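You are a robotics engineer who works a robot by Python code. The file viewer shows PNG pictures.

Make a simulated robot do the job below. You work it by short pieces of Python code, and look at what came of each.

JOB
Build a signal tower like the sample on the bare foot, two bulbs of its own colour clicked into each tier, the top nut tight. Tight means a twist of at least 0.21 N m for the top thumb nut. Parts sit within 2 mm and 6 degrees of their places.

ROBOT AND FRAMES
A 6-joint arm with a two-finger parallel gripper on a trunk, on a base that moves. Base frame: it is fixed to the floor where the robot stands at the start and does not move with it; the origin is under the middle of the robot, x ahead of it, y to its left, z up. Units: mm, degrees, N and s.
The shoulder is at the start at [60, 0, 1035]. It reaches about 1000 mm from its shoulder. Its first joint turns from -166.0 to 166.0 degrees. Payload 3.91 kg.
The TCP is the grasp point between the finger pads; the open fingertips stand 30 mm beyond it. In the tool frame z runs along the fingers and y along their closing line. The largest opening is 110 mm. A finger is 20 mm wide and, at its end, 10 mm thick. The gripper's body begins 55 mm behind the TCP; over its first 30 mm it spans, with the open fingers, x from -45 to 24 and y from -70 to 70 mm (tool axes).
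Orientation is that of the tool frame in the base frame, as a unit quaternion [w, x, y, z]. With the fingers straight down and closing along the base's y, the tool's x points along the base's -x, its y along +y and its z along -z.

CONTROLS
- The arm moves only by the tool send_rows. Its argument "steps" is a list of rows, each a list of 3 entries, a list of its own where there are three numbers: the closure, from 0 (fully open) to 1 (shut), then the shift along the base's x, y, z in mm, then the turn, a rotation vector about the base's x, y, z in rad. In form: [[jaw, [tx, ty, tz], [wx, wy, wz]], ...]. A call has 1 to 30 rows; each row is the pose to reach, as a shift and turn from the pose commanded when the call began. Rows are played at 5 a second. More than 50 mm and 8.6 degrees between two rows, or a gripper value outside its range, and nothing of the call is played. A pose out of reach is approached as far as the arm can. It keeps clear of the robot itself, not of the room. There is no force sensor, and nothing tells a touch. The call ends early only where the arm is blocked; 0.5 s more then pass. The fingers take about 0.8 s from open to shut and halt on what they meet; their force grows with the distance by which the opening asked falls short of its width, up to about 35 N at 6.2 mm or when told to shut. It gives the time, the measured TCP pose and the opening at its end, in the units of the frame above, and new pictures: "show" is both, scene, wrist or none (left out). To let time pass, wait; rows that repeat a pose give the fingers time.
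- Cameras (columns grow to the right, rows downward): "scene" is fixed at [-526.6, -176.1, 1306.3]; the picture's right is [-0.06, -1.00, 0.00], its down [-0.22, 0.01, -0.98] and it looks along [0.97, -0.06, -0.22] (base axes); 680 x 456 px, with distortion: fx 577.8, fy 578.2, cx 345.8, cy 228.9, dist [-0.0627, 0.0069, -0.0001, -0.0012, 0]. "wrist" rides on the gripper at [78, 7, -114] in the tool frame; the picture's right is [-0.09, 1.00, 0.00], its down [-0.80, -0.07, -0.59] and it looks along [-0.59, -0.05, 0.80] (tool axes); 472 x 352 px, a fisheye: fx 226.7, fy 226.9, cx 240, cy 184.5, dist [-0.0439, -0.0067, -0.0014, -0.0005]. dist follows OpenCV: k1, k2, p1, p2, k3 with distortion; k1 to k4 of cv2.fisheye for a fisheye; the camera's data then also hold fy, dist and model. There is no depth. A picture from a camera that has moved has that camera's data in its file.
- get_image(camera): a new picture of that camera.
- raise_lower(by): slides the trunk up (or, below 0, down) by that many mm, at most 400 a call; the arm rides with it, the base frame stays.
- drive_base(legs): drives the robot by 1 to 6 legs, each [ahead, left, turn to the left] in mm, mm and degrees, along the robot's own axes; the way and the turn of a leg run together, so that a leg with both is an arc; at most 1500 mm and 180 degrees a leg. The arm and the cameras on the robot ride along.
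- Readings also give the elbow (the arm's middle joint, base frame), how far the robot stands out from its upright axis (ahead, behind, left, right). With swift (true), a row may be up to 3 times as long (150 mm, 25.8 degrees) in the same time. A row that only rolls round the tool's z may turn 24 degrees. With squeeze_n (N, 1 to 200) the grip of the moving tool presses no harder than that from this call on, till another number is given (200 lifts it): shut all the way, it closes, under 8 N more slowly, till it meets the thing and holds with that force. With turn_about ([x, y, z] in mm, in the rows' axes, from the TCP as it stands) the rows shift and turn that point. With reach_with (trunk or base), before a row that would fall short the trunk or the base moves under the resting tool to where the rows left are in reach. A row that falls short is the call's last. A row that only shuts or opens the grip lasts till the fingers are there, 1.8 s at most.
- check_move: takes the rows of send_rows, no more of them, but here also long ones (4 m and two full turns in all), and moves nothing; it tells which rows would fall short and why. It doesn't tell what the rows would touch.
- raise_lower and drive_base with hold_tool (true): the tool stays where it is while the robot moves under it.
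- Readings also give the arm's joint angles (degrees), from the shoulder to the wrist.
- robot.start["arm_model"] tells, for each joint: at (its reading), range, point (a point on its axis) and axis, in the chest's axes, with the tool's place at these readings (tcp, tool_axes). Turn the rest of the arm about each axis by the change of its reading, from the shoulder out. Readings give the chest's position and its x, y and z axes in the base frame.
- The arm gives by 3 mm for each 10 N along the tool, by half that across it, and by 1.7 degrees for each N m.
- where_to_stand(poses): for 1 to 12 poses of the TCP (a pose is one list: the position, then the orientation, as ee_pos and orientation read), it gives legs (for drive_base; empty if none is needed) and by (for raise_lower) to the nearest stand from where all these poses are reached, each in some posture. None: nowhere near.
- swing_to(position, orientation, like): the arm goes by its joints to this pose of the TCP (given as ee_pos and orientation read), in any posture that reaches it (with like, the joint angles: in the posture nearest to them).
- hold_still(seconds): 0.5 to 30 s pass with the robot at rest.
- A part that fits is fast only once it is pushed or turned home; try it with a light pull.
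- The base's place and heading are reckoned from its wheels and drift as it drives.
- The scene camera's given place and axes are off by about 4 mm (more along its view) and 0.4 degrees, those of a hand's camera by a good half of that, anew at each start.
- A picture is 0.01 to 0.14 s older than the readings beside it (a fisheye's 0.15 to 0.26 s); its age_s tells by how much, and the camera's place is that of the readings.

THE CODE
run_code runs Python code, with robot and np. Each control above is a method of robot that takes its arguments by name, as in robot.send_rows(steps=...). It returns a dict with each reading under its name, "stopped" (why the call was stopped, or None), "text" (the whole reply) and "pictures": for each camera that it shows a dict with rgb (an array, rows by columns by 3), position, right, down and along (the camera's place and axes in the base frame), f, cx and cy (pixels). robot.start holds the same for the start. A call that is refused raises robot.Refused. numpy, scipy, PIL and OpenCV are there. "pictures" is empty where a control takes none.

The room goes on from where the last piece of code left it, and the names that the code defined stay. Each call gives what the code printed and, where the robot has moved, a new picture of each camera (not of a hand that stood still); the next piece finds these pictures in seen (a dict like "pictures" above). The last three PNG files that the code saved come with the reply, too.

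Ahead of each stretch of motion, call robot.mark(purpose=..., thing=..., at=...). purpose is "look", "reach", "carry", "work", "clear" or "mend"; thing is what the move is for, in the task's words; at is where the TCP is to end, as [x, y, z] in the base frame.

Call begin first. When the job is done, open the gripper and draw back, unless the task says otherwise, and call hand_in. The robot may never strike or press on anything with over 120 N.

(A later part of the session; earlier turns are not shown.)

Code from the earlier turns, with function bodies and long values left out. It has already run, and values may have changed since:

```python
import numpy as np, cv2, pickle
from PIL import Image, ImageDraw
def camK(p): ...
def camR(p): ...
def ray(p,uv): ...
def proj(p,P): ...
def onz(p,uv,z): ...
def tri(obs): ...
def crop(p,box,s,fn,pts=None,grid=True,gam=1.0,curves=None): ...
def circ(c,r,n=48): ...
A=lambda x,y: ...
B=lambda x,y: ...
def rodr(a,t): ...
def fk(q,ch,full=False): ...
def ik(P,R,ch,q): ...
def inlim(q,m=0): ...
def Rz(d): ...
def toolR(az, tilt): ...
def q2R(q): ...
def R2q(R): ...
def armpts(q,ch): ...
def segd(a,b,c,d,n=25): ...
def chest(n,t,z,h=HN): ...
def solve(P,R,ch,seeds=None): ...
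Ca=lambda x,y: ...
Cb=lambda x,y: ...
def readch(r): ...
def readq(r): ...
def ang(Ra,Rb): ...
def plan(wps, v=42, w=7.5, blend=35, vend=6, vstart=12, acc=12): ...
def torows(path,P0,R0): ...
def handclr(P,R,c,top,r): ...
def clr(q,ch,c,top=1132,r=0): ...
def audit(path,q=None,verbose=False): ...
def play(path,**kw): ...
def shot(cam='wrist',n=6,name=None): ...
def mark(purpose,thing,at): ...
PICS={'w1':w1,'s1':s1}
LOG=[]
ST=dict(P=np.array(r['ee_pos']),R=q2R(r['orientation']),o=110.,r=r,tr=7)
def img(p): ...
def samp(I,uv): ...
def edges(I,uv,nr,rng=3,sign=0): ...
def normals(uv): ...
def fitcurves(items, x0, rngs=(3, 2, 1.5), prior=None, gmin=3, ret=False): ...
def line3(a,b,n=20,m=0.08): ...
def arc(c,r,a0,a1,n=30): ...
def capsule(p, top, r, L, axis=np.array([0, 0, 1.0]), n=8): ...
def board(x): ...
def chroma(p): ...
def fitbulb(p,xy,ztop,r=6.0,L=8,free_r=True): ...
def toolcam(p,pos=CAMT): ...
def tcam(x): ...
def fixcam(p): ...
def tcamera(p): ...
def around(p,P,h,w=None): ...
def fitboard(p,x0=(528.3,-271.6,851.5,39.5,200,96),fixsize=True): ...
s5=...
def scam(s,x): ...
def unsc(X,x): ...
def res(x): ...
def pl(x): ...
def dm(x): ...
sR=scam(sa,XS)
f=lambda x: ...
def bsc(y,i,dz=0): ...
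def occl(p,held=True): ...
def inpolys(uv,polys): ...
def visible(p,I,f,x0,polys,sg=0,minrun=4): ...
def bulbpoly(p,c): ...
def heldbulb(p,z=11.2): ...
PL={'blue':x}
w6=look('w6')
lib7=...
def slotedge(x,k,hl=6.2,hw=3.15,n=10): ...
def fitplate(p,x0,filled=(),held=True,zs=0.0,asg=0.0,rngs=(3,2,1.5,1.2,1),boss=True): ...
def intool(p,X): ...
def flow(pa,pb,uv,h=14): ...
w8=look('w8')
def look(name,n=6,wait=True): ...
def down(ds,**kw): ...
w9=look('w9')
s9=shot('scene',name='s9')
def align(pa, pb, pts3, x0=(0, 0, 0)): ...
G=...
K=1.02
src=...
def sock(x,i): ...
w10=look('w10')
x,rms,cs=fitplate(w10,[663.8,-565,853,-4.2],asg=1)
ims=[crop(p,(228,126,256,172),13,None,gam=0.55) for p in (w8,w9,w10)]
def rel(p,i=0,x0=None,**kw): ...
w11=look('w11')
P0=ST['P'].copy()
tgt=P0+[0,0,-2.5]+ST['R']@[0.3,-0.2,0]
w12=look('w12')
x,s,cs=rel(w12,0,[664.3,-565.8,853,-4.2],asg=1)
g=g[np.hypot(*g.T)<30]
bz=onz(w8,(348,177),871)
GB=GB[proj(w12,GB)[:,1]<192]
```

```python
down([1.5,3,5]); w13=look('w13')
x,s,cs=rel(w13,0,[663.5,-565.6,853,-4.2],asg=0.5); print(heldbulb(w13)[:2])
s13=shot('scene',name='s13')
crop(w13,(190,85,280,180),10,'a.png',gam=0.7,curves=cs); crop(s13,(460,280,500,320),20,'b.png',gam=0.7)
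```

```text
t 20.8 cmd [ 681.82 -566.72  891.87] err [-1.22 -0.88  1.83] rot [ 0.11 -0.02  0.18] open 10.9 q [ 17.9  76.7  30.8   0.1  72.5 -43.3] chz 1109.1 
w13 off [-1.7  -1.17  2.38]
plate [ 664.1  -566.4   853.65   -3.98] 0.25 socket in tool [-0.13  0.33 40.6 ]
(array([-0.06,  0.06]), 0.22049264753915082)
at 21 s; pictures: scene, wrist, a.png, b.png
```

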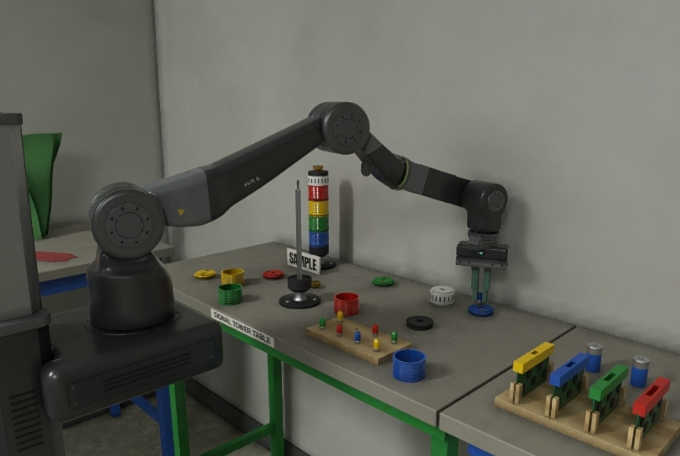

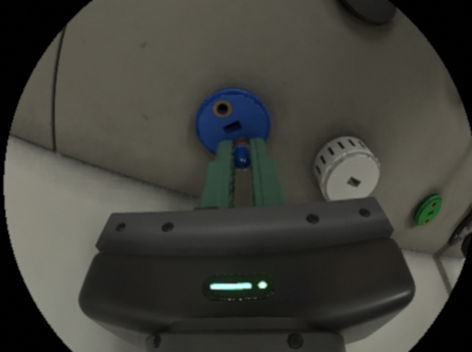

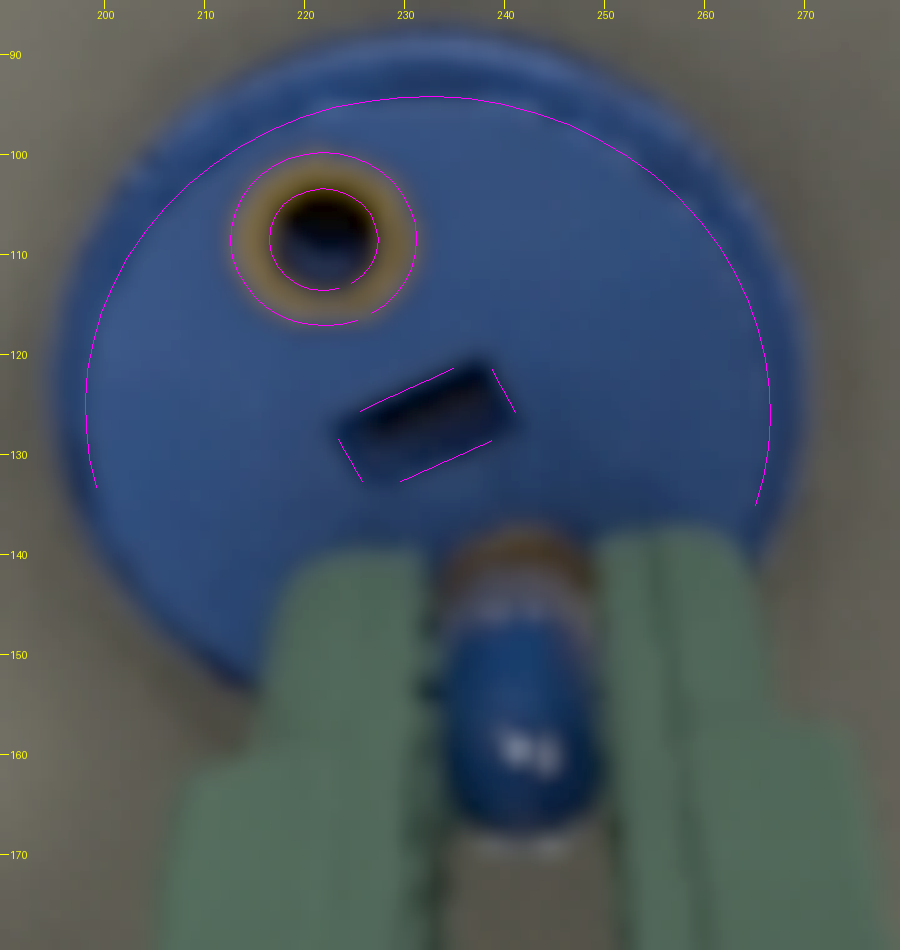

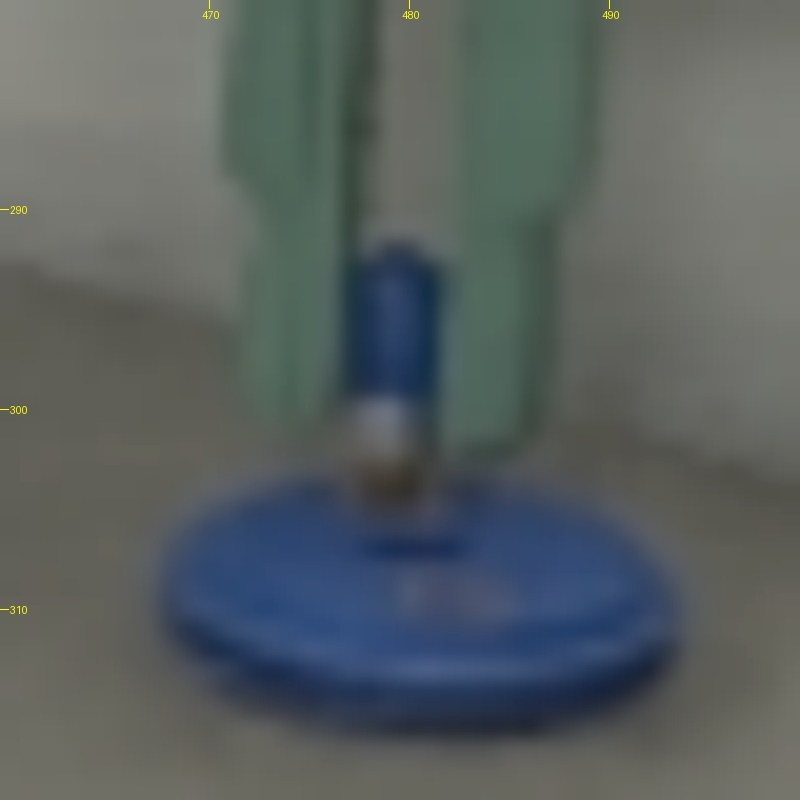

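```python
down([2.5,5,7.5,9.5]); w14=look('w14')
x,s,cs=rel(w14,0,[664,-566,853,-4.2],asg=0.5); print(heldbulb(w14)[:2])
s14=shot('scene',name='s14')
crop(w14,(190,85,280,180),10,'a.png',gam=0.7,curves=cs); crop(s14,(460,280,500,320),20,'b.png',gam=0.7)
```

```text
t 22.2 cmd [ 681.82 -566.72  882.37] err [-2.52 -0.28  5.23] rot [ 0.11 -0.02  0.18] open 10.9 q [ 17.9  77.4  30.5   0.1  72.1 -43.3] chz 1108.0 
w14 off [-1.66 -0.79  5.83]
plate [ 664.38 -566.19  853.21   -4.15] 0.22 socket in tool [-0.43  0.25 34.99]
(array([ 0.02, -0.03]), 0.18249844948627508)
at 23 s; pictures: scene, wrist, a.png, b.png
```

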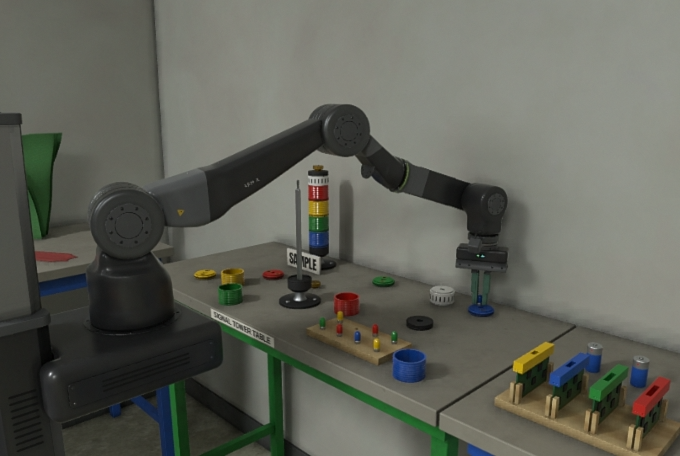

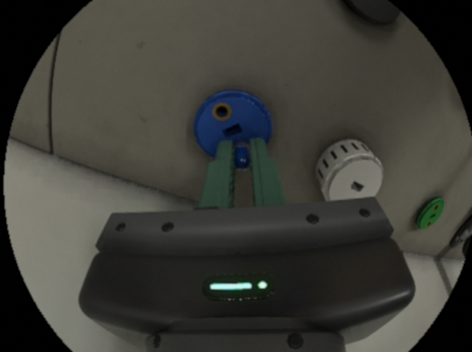

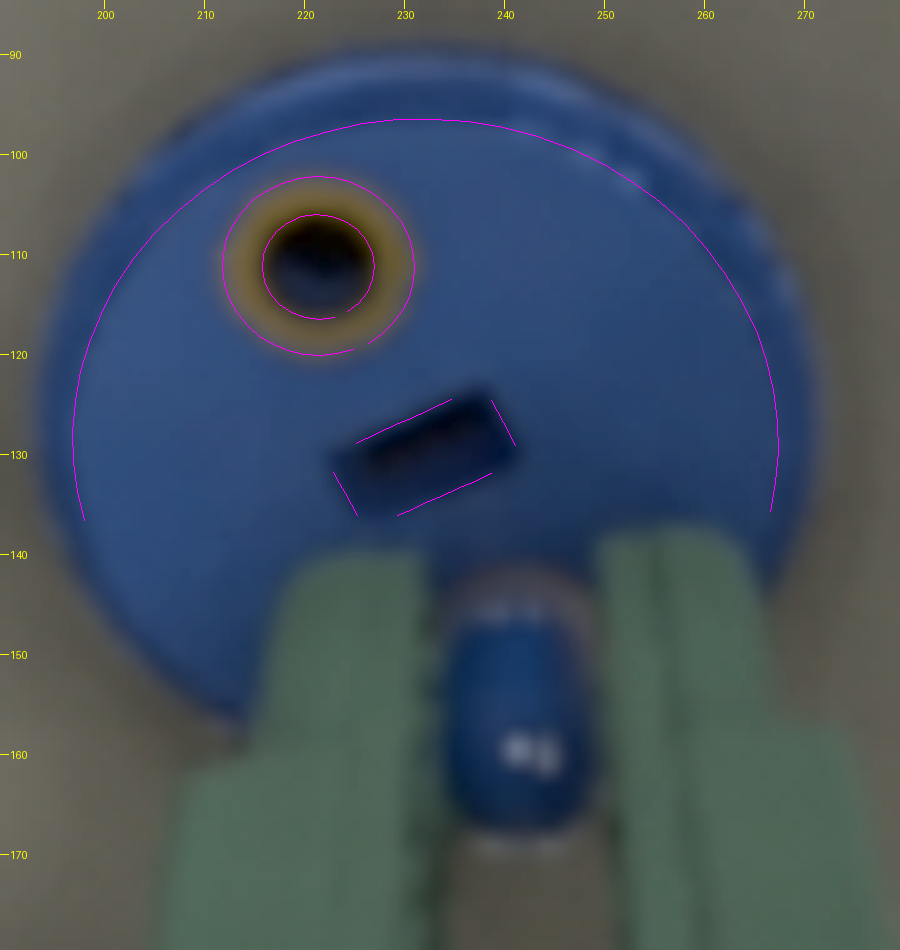

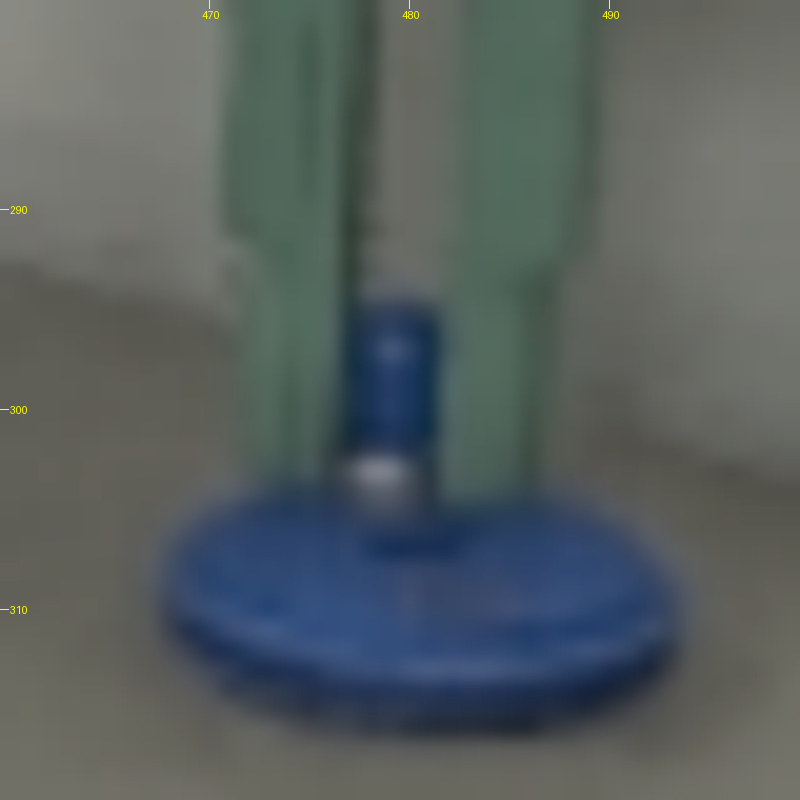

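```python
down([2,4]); w15=look('w15')
x,s,cs=rel(w15,0,[664,-566,853,-4.2],asg=0.5); print(heldbulb(w15)[:2], flow(w14,w15,(225,118)))
s15=shot('scene',name='s15')
ims=[crop(p,(215,100,265,175),10,None,gam=0.55) for p in (w14,w15)]
Image.fromarray(np.hstack(ims)).save('a.png')
ims=[crop(p,(462,285,498,320),16,None,gam=0.7) for p in (s14,s15)]
Image.fromarray(np.hstack(ims)).save('b.png')
```

```text
t 23.3 cmd [ 681.82 -566.72  878.37] err [-2.32 -0.18  9.13] rot [-0.25 -0.06  0.29] open 10.9 q [ 17.9  77.3  31.    0.   71.5 -43.2] chz 1108.0 
w15 off [-2.03 -1.    9.21]
plate [ 663.97 -566.59  852.83   -3.7 ] 0.23 socket in tool [-0.34  0.35 34.75]
(array([ 0.02, -0.06]), 0.17040963379114116) [-0.14  0.13]
at 24 s; pictures: scene, wrist, a.png, b.png
```

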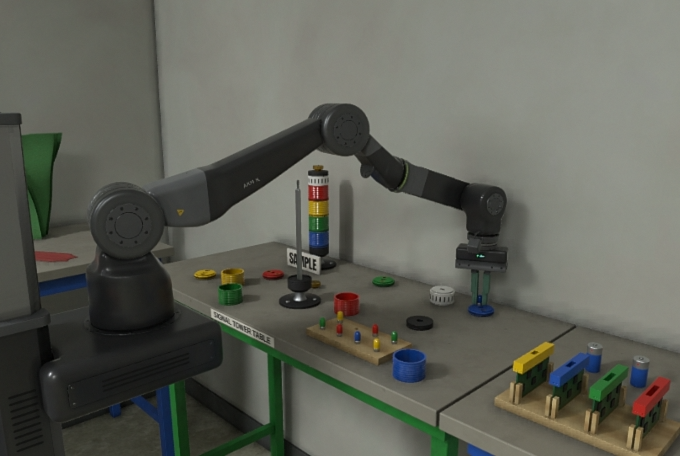

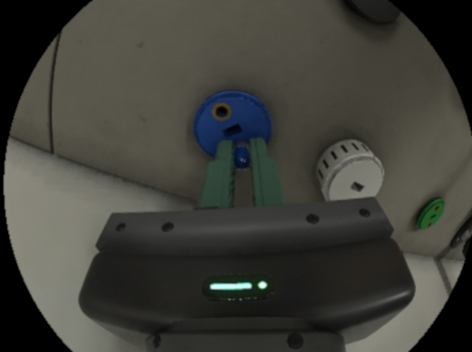

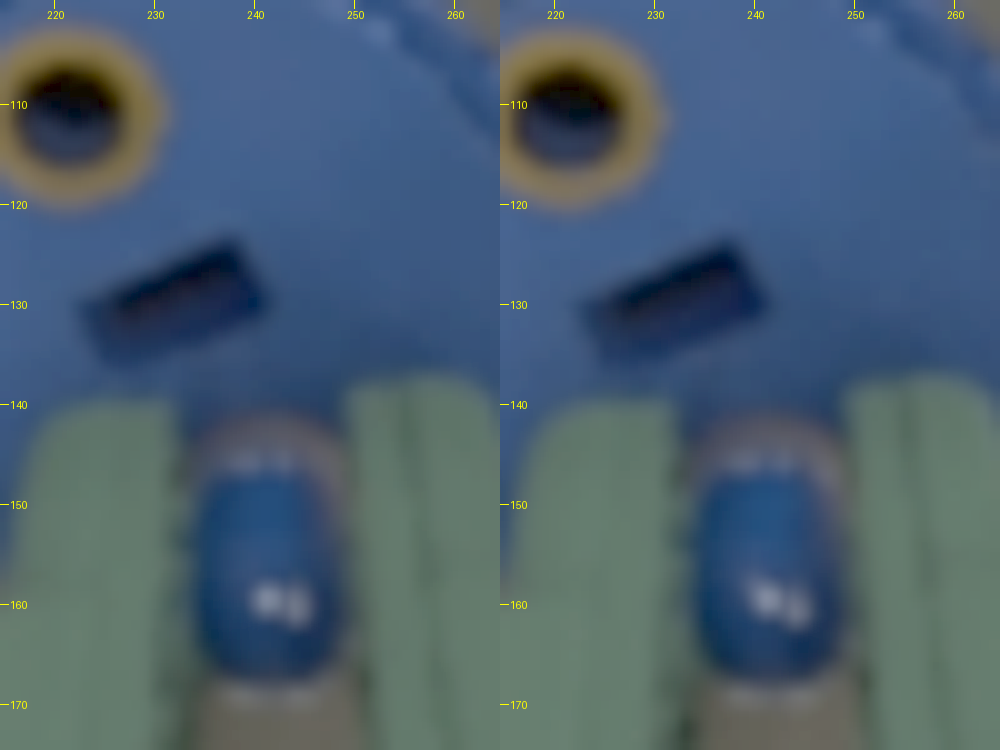

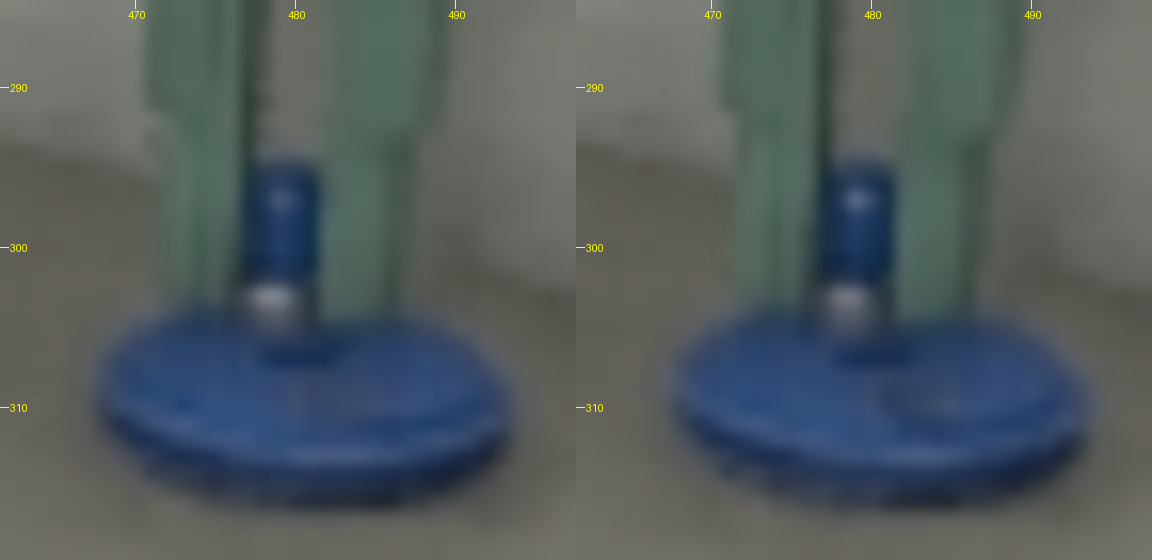

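```python
mark('work','blue bulb',ST['P']+[0,0,11.5])
down([-4,-8,-11.5]); w16=look('w16')
x,s,cs=rel(w16,0,[664,-566,856,-4.2],asg=0.5); print(heldbulb(w16)[:2], flow(w15,w16,(225,118)))
s16=shot('scene',name='s16')
ims=[crop(p,(462,285,498,320),16,None,gam=0.7) for p in (s15,s16)]
Image.fromarray(np.hstack(ims)).save('b.png')
```

```text
t 24.9 cmd [ 681.82 -566.72  889.87] err [-1.52  0.32 -0.47] rot [ 0.09 -0.14  0.29] open 10.9 q [ 18.   76.7  31.3   0.2  71.9 -43.3] chz 1109.6 
w16 off [-1.96 -0.16  0.56]
plate [ 664.16 -565.65  855.02   -4.03] 0.2 socket in tool [-0.5   0.22 35.41]
(array([-0.05,  0.02]), 0.13611132973192688) [ 0.1  -0.22]
at 25 s; pictures: scene, wrist, b.png
```

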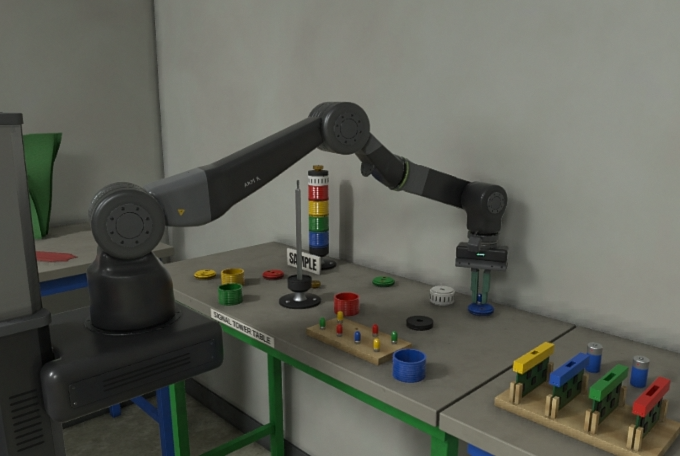

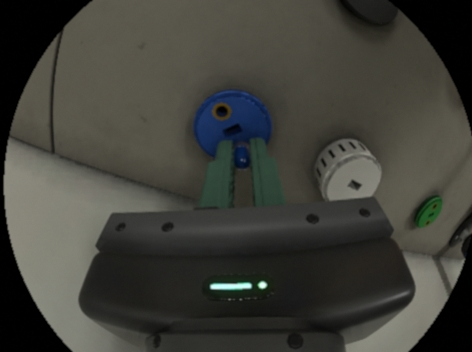

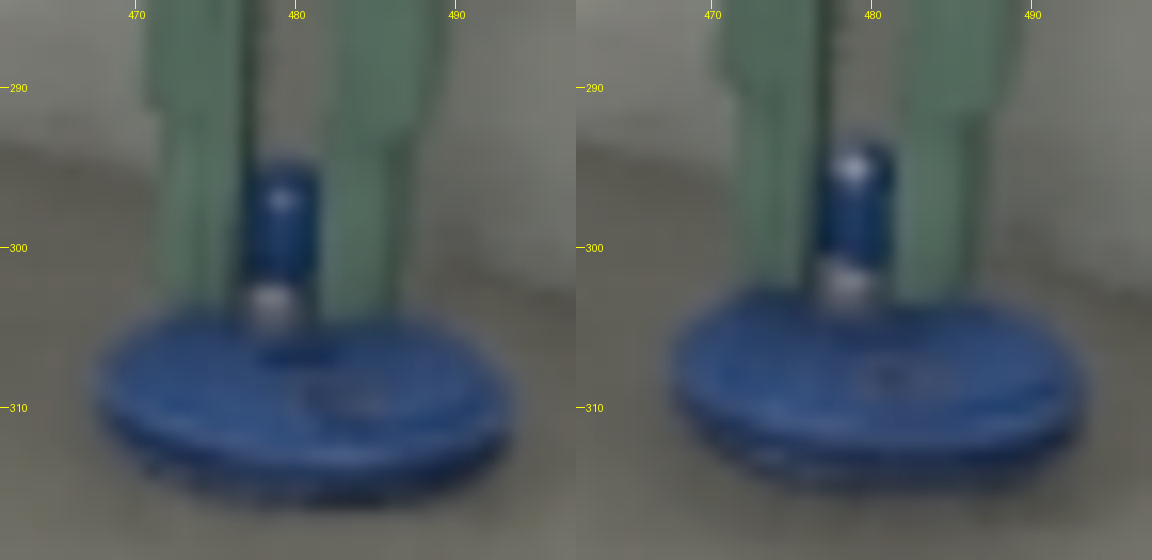

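```python
BC=np.array([529.3,-271.7]); bu=Rz(39.53)[:2,0]; bv=Rz(39.53)[:2,1]
BUL={k:BC+bu*a+bv*b for k,(a,b) in dict(y1=(-75,25),b1=(-25,25),r1=(25,25),g1=(75,25),g2=(-75,-25),r2=(-25,-25),b2=(25,-25),y2=(75,-25)).items()}
print(BUL)
OFFB=np.array([-1.8,-0.4,1.4])
def release(dz,name,o=24):
    P=ST['P']-[0,0,dz]; mark('clear',name,P)
    play([(P,ST['R'],ST['o']),(P,ST['R'],o)])
def tobulb(k,name,R=None,via=(),zc=945):
    R=ST['R'] if R is None else R
    tgt=np.r_[BUL[k],887.8]-OFFB; P0=ST['P'].copy()
    path=plan([(np.r_[P0[:2],zc],None,None)]+list(via)+[(np.r_[tgt[:2],zc],R,26),(tgt,R,26)],blend=28,vstart=10,vend=5)
    ok,c,q=audit(path); assert ok and c.min()>15
    mark('reach',name,tgt); play(path); p=look(k+'_pre')
    t=tcamera(p); x,rms,c=heldbulb(p,z=p['Pm'][2]-877); print('bulb in tool',x,rms)
    crop(p,(190,110,300,200),8,'a.png',gam=0.7,curves=[c]); return x
PL['blue']=np.array([664.2,-565.8,853.2,-4.1])
release(3.3,'blue bulb')
xb=tobulb('b1','blue bulb')
```

```text
{'y1': array([ 455.54, -300.15]), 'b1': array([ 494.11, -268.33]), 'r1': array([ 532.67, -236.51]), 'g1': array([ 571.23, -204.68]), 'g2': array([ 487.37, -338.72]), 'r2': array([ 525.93, -306.89]), 'b2': array([ 564.49, -275.07]), 'y2': array([ 603.06, -243.25])}
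t 26.5 cmd [ 681.82 -566.72  886.57] err [-2.02  1.42  0.43] rot [ 0.2  -0.16  0.29] open 23.9 q [ 17.9  77.   31.4   0.2  71.6 -43.3] chz 1109.6 
rows 15 ok True min clear arm/hand rod 131 199 sample 358 408 qend [ 26.  48. 105.  -0.  27. -52.] max dq [ 1.  5. 12.  0.  6.  1.]
t 30.0 cmd [ 495.91 -267.93  886.4 ] err [-0.71  2.43  1.4 ] rot [-0.11  0.02  0.29] open 25.0 q [ 26.3  47.4 105.7  -0.3  26.7 -51.3] chz 1109.5 
b1_pre off [-0.4   2.48  1.46]
bulb in tool [ 0.56 -1.83] 0.36343099777740706
at 30 s; pictures: scene, wrist, a.png
```

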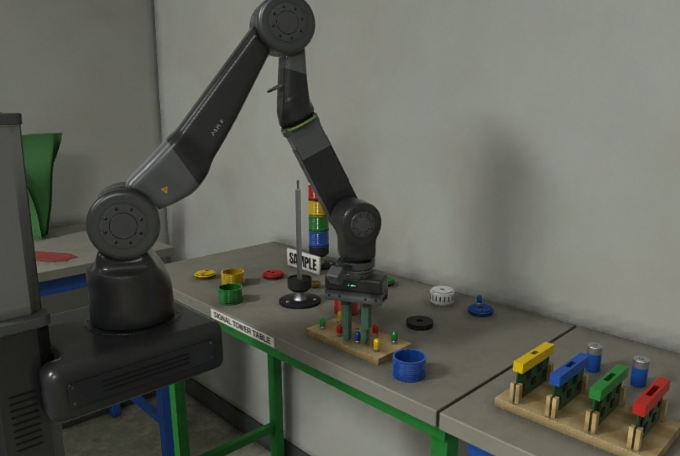

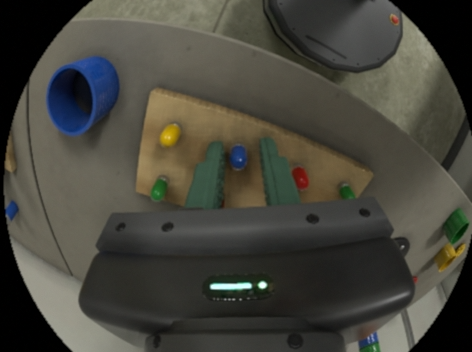

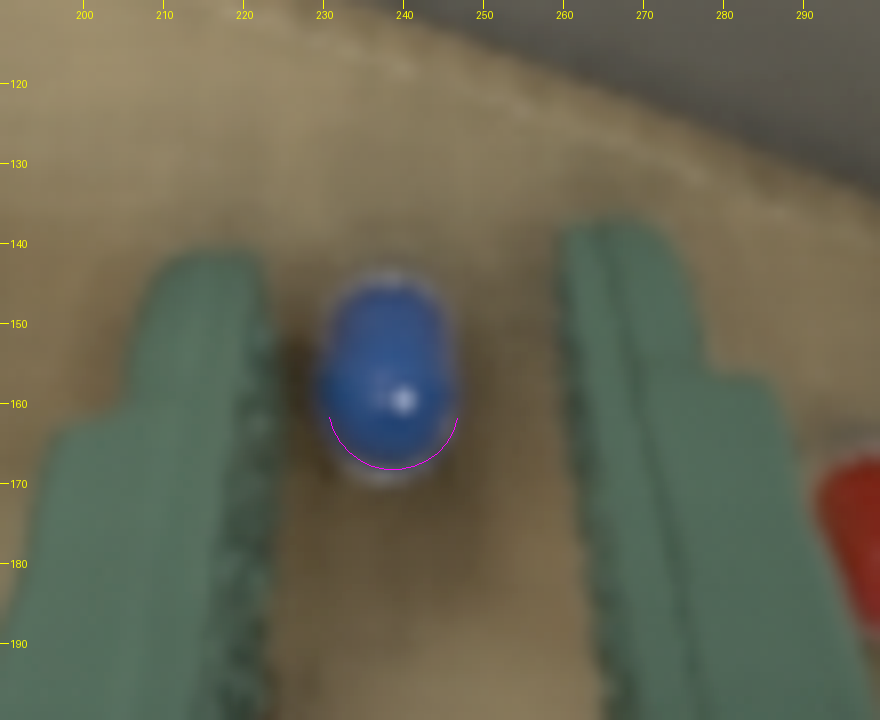

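```python
def heldbulb(p,z=11.2,x0=(0,0),sides=False):
    t=tcamera(p)
    f=lambda x:capsule(t,np.array([x[0],x[1],z]),5.5,9,axis=np.array([0,0,-1.]))[slice(None) if sides else slice(9,-9)]
    x,rms=fitcurves([(t,img(p),f,0)],x0,rngs=(5,4,3,2,2,1.5,1) if sides else (3,2,1.5,1)); return x,rms,proj(t,f(x))
def grip(k,name):
    p=PICS[k+'_pre']; x,rms,c=heldbulb(p,z=p['Pm'][2]-877,sides=True); print('bulb in tool',x,rms); assert rms<0.4
    P=ST['P']+ST['R']@[x[0],x[1],0]; mark('reach',name,P)
    play([(P,ST['R'],21),(P,ST['R'],0)],squeeze_n=25); assert 9.5<ST['r']['opening']<12.5
    ST['zb']=p['Pm'][2]-877
def tosock(col,i,name,R=None,via=(),h=16,off=np.array([-1.2,0.3,1.2]),zc=948,filled=()):
    R=ST['R'] if R is None else R; P0=ST['P'].copy()
    tgt=sock(PL[col],i)+[0,0,44+h]-off
    path=plan([(np.r_[P0[:2],zc],None,None)]+list(via)+[(np.r_[tgt[:2],zc],R,None),(tgt,R,None)],blend=28,vstart=6,vend=5)
    ok,c,q=audit(path); assert ok and c.min()>15
    mark('carry',name,tgt); play(path); p=look(f'{col}{i}_hi'); p['col']=col
    return p
grip('b1','blue bulb')
p=tosock('blue',1,'blue bulb',h=14)
x,s,cs=rel(p,1,PL['blue'],filled=(0,),asg=1,zs=1); hb=heldbulb(p); print(hb[:2])
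crop(p,(195,105,295,195),11,'a.png',gam=0.7,curves=cs+[hb[2]])
```

```text
bulb in tool [ 0.7  -2.07] 0.37746125699815763
t 31.5 cmd [ 494.4  -269.51  886.4 ] err [-1.6   0.81  2.8 ] rot [0.16 0.2  0.18] open 10.8 q [ 26.7  47.5 105.2  -0.2  27.4 -51.8] chz 1109.5 
rows 14 ok True min clear arm/hand rod 152 204 sample 381 430 qend [ 20.  74.  34.  -0.  72. -45.] max dq [ 1.  4. 10.  0.  5.  1.]
t 34.8 cmd [ 649.12 -564.93  910.  ] err [-0.32 -0.77  1.2 ] rot [0.14 0.09 0.18] open 10.8 q [ 20.2  73.7  34.5   0.   71.8 -45.4] chz 1108.9 
blue1_hi off [-0.57 -1.99  0.93]
plate [ 664.29 -565.68  853.18   -4.03] 0.28 socket in tool [ 1.25  1.79 57.76]
(array([0.14, 0.  ]), 0.23265377153700798)
at 35 s; pictures: scene, wrist, a.png
```

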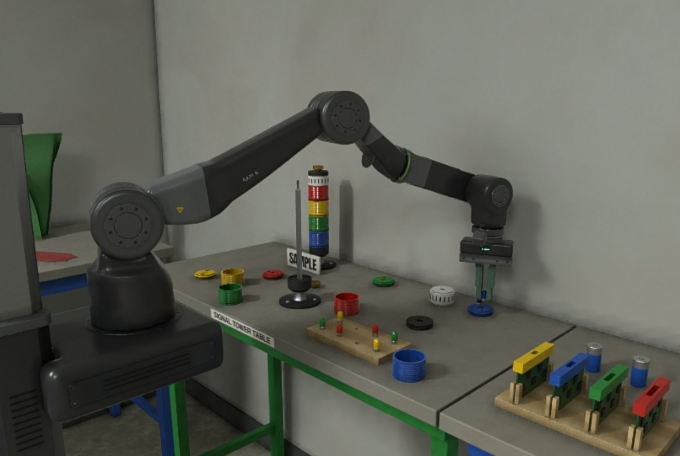

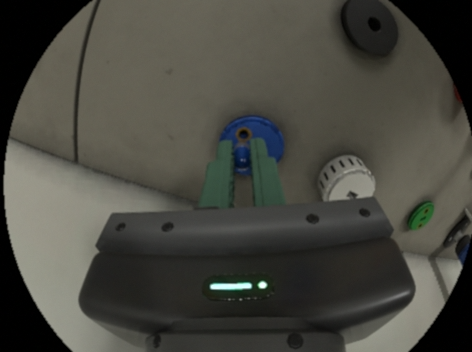

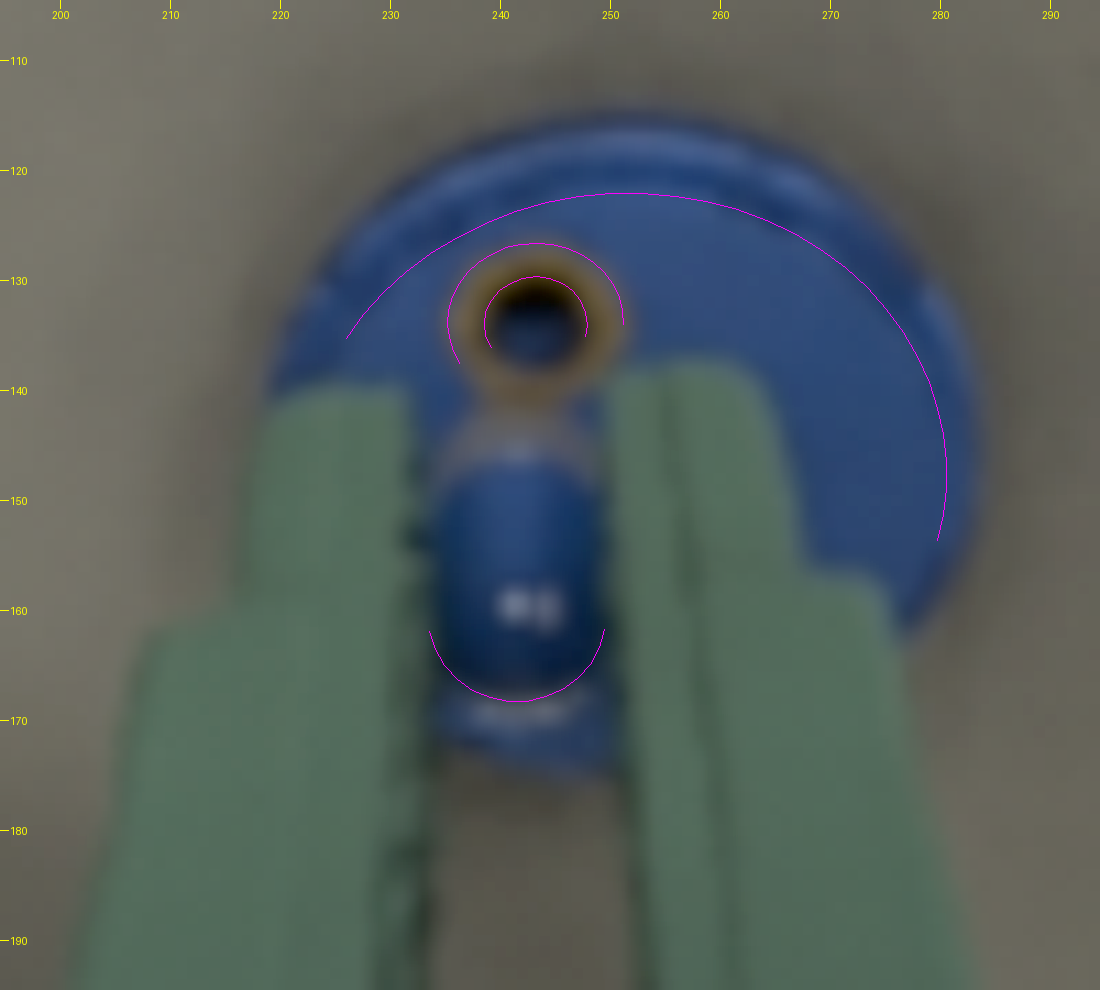

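```python
def approach(col,i,s,aim,name,zt=46.3,filled=(),tag='lo',x0=None):
    P0=ST['P'].copy(); d=ST['R']@np.r_[s[:2]-aim,0]; dz=s[2]-zt
    tgt=P0+d-[0,0,dz]; mark('carry',name,tgt)
    path=[(P0+d*a-[0,0,dz*b],ST['R'],0) for a,b in (((0.6,0.35),(1,0.75),(1,1)) if dz>5 else ((1,1),))]
    play(path); p=look(f'{col}{i}_{tag}'); p['col']=col
    x,s,cs=rel(p,i,PL[col] if x0 is None else x0,filled=filled,asg=2,zs=1); hb=heldbulb(p); print('held',hb[:2],'miss',s[:2]-aim)
    crop(p,(195,95,295,185),11,'a.png',gam=0.7,curves=cs+[hb[2]]); return x,s
aim=np.array([-0.4,0.25])
x,s=approach('blue',1,s,aim,'blue bulb',filled=(0,))
```

```text
t 36.1 cmd [ 648.28 -562.84  898.54] err [ 0.72 -1.06  0.76] rot [0.27 0.17 0.18] open 10.8 q [ 20.2  74.3  35.3   0.   70.5 -45.5] chz 1108.8 
blue1_lo off [-0.03 -0.98  1.04]
plate [ 665.69 -564.58  853.26   -4.09] 0.3 socket in tool [-1.08  0.72 46.32]
held (array([0.21, 0.01]), 0.1973140209865316) miss [-0.68  0.47]
at 37 s; pictures: scene, wrist, a.png
```

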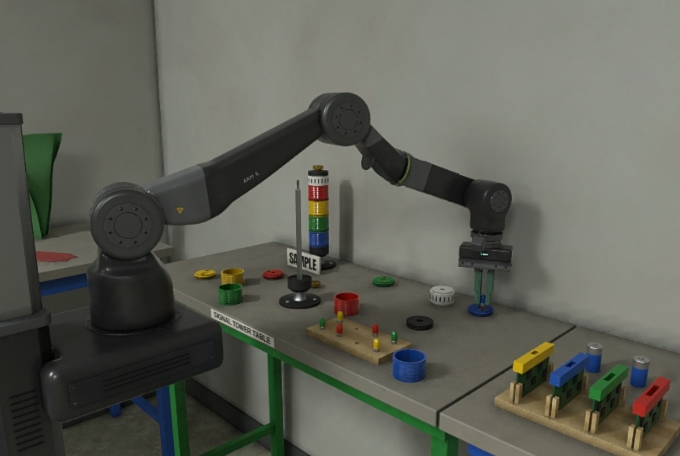

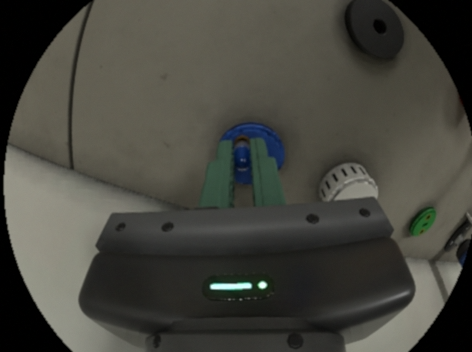

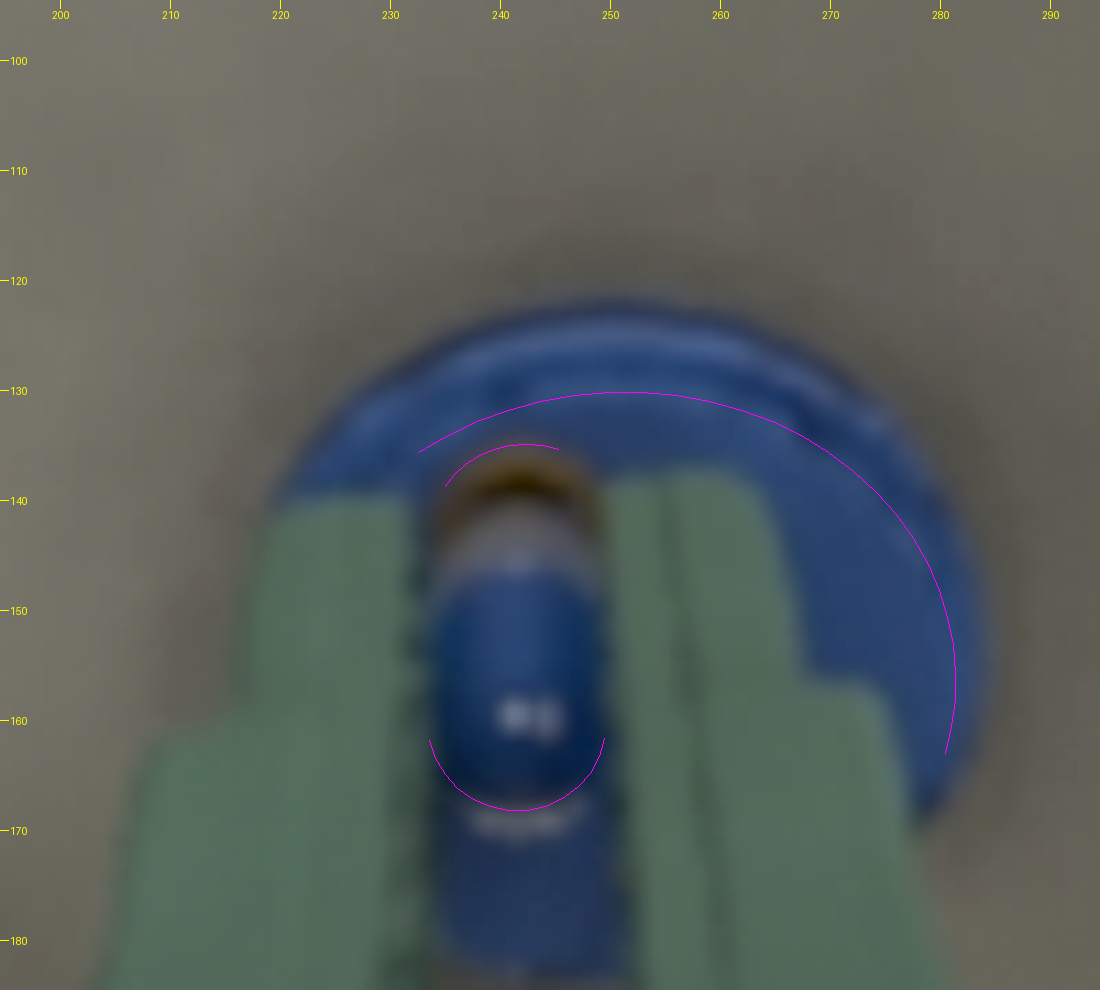

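```python
def enter(col,i,miss,name,filled=(),depth=7):
    P0=ST['P'].copy(); d=ST['R']@np.r_[miss,0]; mark('work',name,P0+d-[0,0,18])
    play([(P0+d-[0,0,z],ST['R'],0) for z in (0.7,2.5,4.5,depth)]); p=look(f'{col}{i}_in'); p['col']=col
    print('TCP above plate top',p['Pm'][2]-PL[col][2])
    x,s,cs=rel(p,i,PL[col],filled=filled,asg=2,zs=1); hb=heldbulb(p); print('held',hb[:2])
    crop(p,(195,95,295,185),11,'a.png',gam=0.7,curves=cs+[hb[2]]); return x,s
x,s=enter('blue',1,np.array([-0.7,0.3]),'blue bulb',filled=(0,))
```

```text
t 37.7 cmd [ 649.04 -562.87  891.54] err [-0.34 -0.73  3.66] rot [0.27 0.17 0.18] open 10.8 q [ 20.2  74.8  35.    0.   70.3 -45.4] chz 1108.9 
blue1_in off [ 0.13 -1.61  2.58]
TCP above plate top 40.91311696231162
plate [ 666.27 -565.47  853.19   -4.1 ] 0.31 socket in tool [-0.86  0.38 40.93]
held (array([ 0.21, -0.06]), 0.17311355946539397)
at 38 s; pictures: scene, wrist, a.png
```

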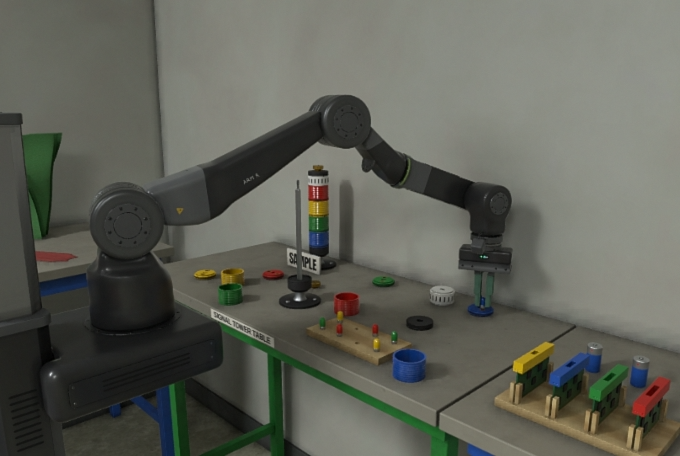

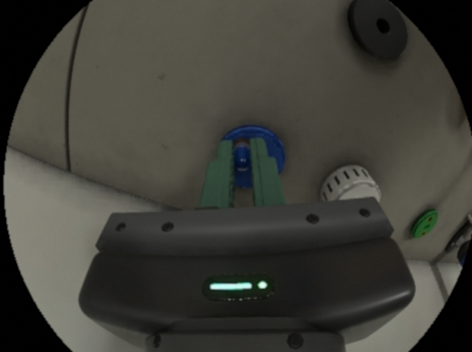

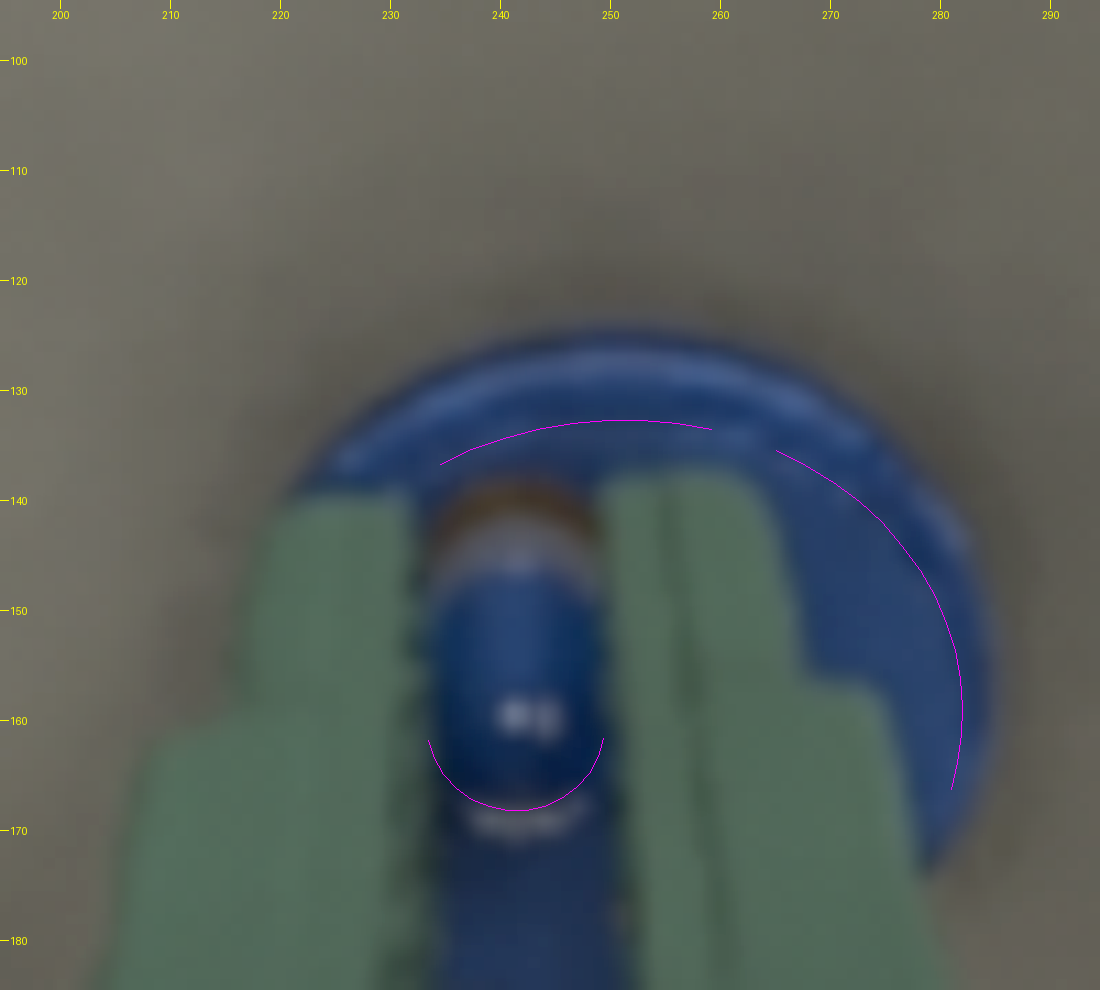

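```python
def home(col,i,name,filled=(),press=7.0):
    zseat=PL[col][2]+ST['zb']+24.2-1.2
    P0=ST['P'].copy(); mark('work',name,np.r_[P0[:2],zseat-press])
    zs=np.linspace(P0[2],zseat-press,5)[1:]
    play([(np.r_[P0[:2],z],ST['R'],0) for z in zs]); pa=look(f'{col}{i}_home'); sa_=shot('scene',name=f's_{col}{i}_home')
    print('TCP above plate top',pa['Pm'][2]-PL[col][2],'expected',ST['zb']+24.2)
    zs=np.linspace(zseat-press,zseat+3.8,4)[1:]
    mark('work',name,np.r_[P0[:2],zs[-1]])
    play([(np.r_[P0[:2],z],ST['R'],0) for z in zs]); pb=look(f'{col}{i}_pull'); sb=shot('scene',name=f's_{col}{i}_pull')
    print('rise',pb['Pm'][2]-pa['Pm'][2])
    pa['col']=pb['col']=col
    c=PL[col][:3]; e=c+(pa['position']-c)*[1,1,0]/np.linalg.norm((pa['position']-c)[:2])*22
    print('plate flow in hand picture',flow(pa,pb,proj(pa,e)[0],6),'held',heldbulb(pa)[0],heldbulb(pb)[0])
    u,v=proj(sR,c)[0]; print('plate flow in scene',flow(sa_,sb,(u,v+4),5))
    Image.fromarray(np.hstack([crop(q,(195,90,295,185),7,None,gam=0.6) for q in (pa,pb)])).save('a.png')
    Image.fromarray(np.hstack([crop(q,(u-18,v-22,u+18,v+13),16,None,gam=0.7) for q in (sa_,sb)])).save('b.png')
    return pa,pb
ST['zb']=11.8
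pa,pb=home('blue',1,'blue bulb',filled=(0,))
```

```text
t 39.2 cmd [ 649.04 -562.87  881.  ] err [-0.24 -1.53  7.4 ] rot [0.02 0.11 0.18] open 10.8 q [ 20.1  75.4  35.   -0.1  69.6 -45.4] chz 1109.4 
blue1_home off [-0.52 -1.8   7.6 ]
TCP above plate top 35.395316103286405 expected 36.0
t 40.9 cmd [ 649.04 -562.87  891.8 ] err [-1.94 -1.03  0.9 ] rot [0.36 0.04 0.18] open 10.8 q [ 20.2  74.8  35.3   0.   69.9 -45.5] chz 1109.5 
blue1_pull off [-1.1  -1.05  0.68]
rise 3.8828480707024937
plate flow in hand picture [-0.09 -0.08] held [-1.81  0.09] [-1.85 -0.13]
plate flow in scene [-0.11 -1.73]
at 41 s; pictures: scene, wrist, a.png, b.png
```

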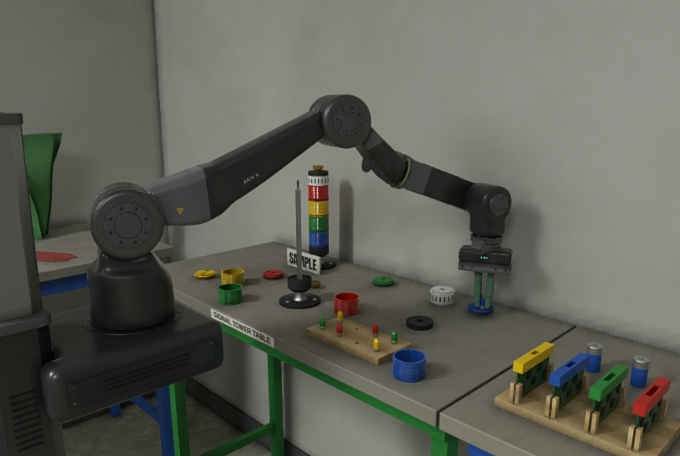

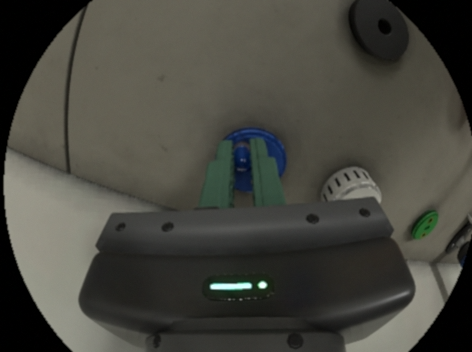

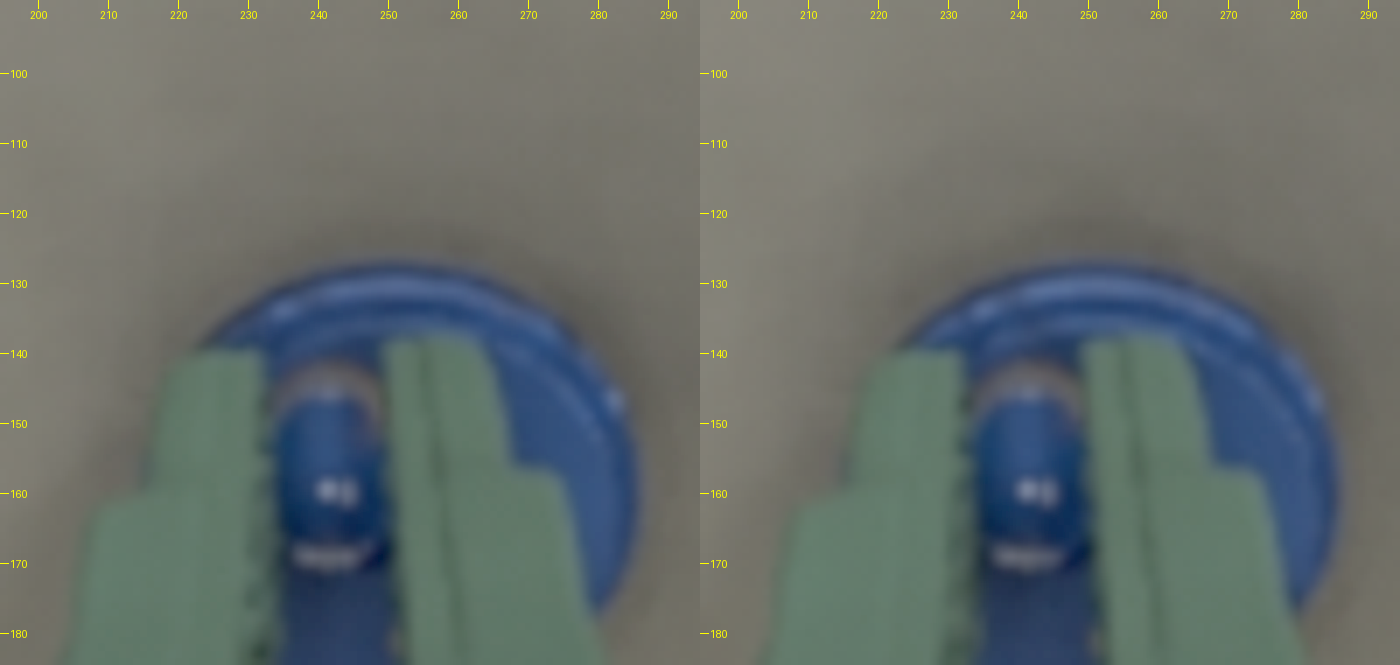

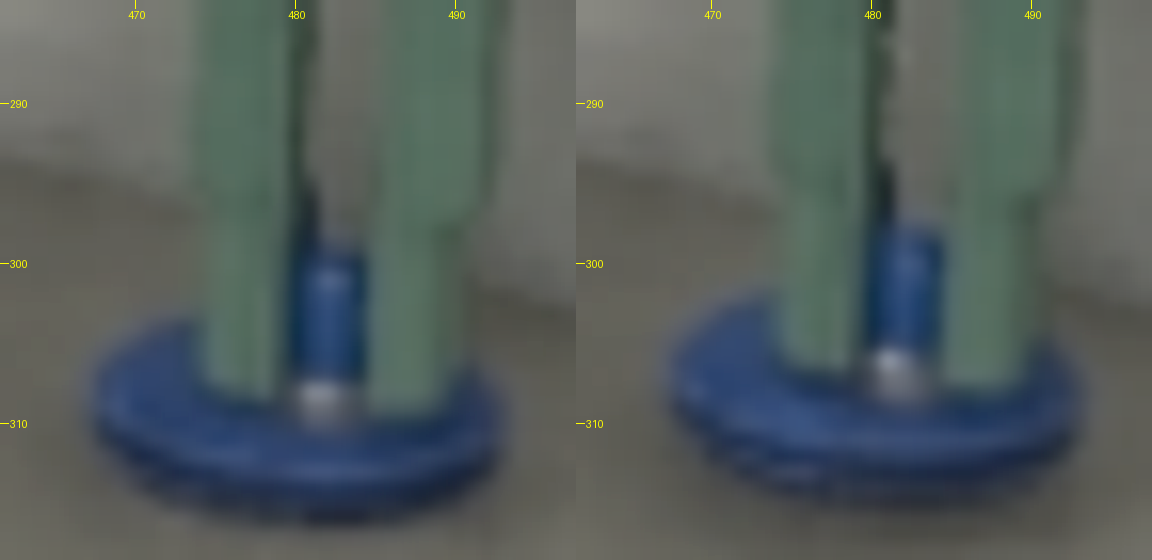

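```python
tip=np.array([771.9,-159.4,1130.7])
ims=[]
for nm in ('w1',):
    p=PICS[nm]; ims.append(crop(p,(268,52,316,90),26,'a.png',gam=0.7))
for nm,p in PICS.items():
    if nm[0]!='s': print(nm,proj(p,[tip,tip-[0,0,120],tip-[0,0,225]]).round().tolist())
crop(sR,(285,172,312,230),16,'b.png',gam=0.8)
I=sR['F'].mean(2)
for v in (195,205,215,225,235): print(I[v-4:v+5,292:305].mean(0).round())
```

```text
w1 [[307.0, 81.0], [287.0, 68.0], [277.0, 62.0]]
w2 [[431.0, 381.0], [419.0, 306.0], [393.0, 241.0]]
w3 [[429.0, 400.0], [430.0, 337.0], [408.0, 269.0]]
w4 [[429.0, 400.0], [431.0, 337.0], [409.0, 268.0]]
w5 [[516.0, 201.0], [527.0, 150.0], [504.0, 112.0]]
w6 [[510.0, 207.0], [529.0, 158.0], [510.0, 117.0]]
w7 [[509.0, 206.0], [529.0, 156.0], [510.0, 115.0]]
w8 [[509.0, 206.0], [529.0, 156.0], [510.0, 115.0]]
w9 [[508.0, 207.0], [529.0, 158.0], [511.0, 117.0]]
w10 [[508.0, 207.0], [529.0, 157.0], [511.0, 117.0]]
w11 [[508.0, 204.0], [528.0, 154.0], [509.0, 114.0]]
w12 [[508.0, 206.0], [529.0, 157.0], [511.0, 116.0]]
w13 [[506.0, 207.0], [529.0, 158.0], [511.0, 117.0]]
w14 [[503.0, 209.0], [529.0, 160.0], [513.0, 119.0]]
w15 [[502.0, 211.0], [529.0, 162.0], [514.0, 120.0]]
w16 [[505.0, 209.0], [529.0, 160.0], [512.0, 118.0]]
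b1_pre [[414.0, 403.0], [413.0, 347.0], [397.0, 290.0]]
blue1_hi [[519.0, 215.0], [528.0, 167.0], [507.0, 128.0]]
blue1_lo [[515.0, 220.0], [529.0, 172.0], [510.0, 132.0]]
blue1_in [[513.0, 221.0], [529.0, 174.0], [511.0, 134.0]]
blue1_home [[511.0, 224.0], [530.0, 177.0], [513.0, 136.0]]
blue1_pull [[513.0, 223.0], [530.0, 176.0], [512.0, 135.0]]
[134. 135. 136. 100.  80.  81.  83.  84. 100. 129. 129. 128. 128.]
[132. 133. 133. 109.  81.  81.  84.  85.  93. 128. 129. 128. 128.]
[132. 132. 134. 124.  81.  79.  83.  84.  85. 128. 131. 129. 129.]
[132. 132. 133. 131.  80.  77.  80.  82.  84. 123. 132. 130. 130.]
[126. 127. 129. 131.  82.  74.  76.  80.  82. 114. 129. 128. 128.]
at 41 s; pictures: a.png, b.png
```

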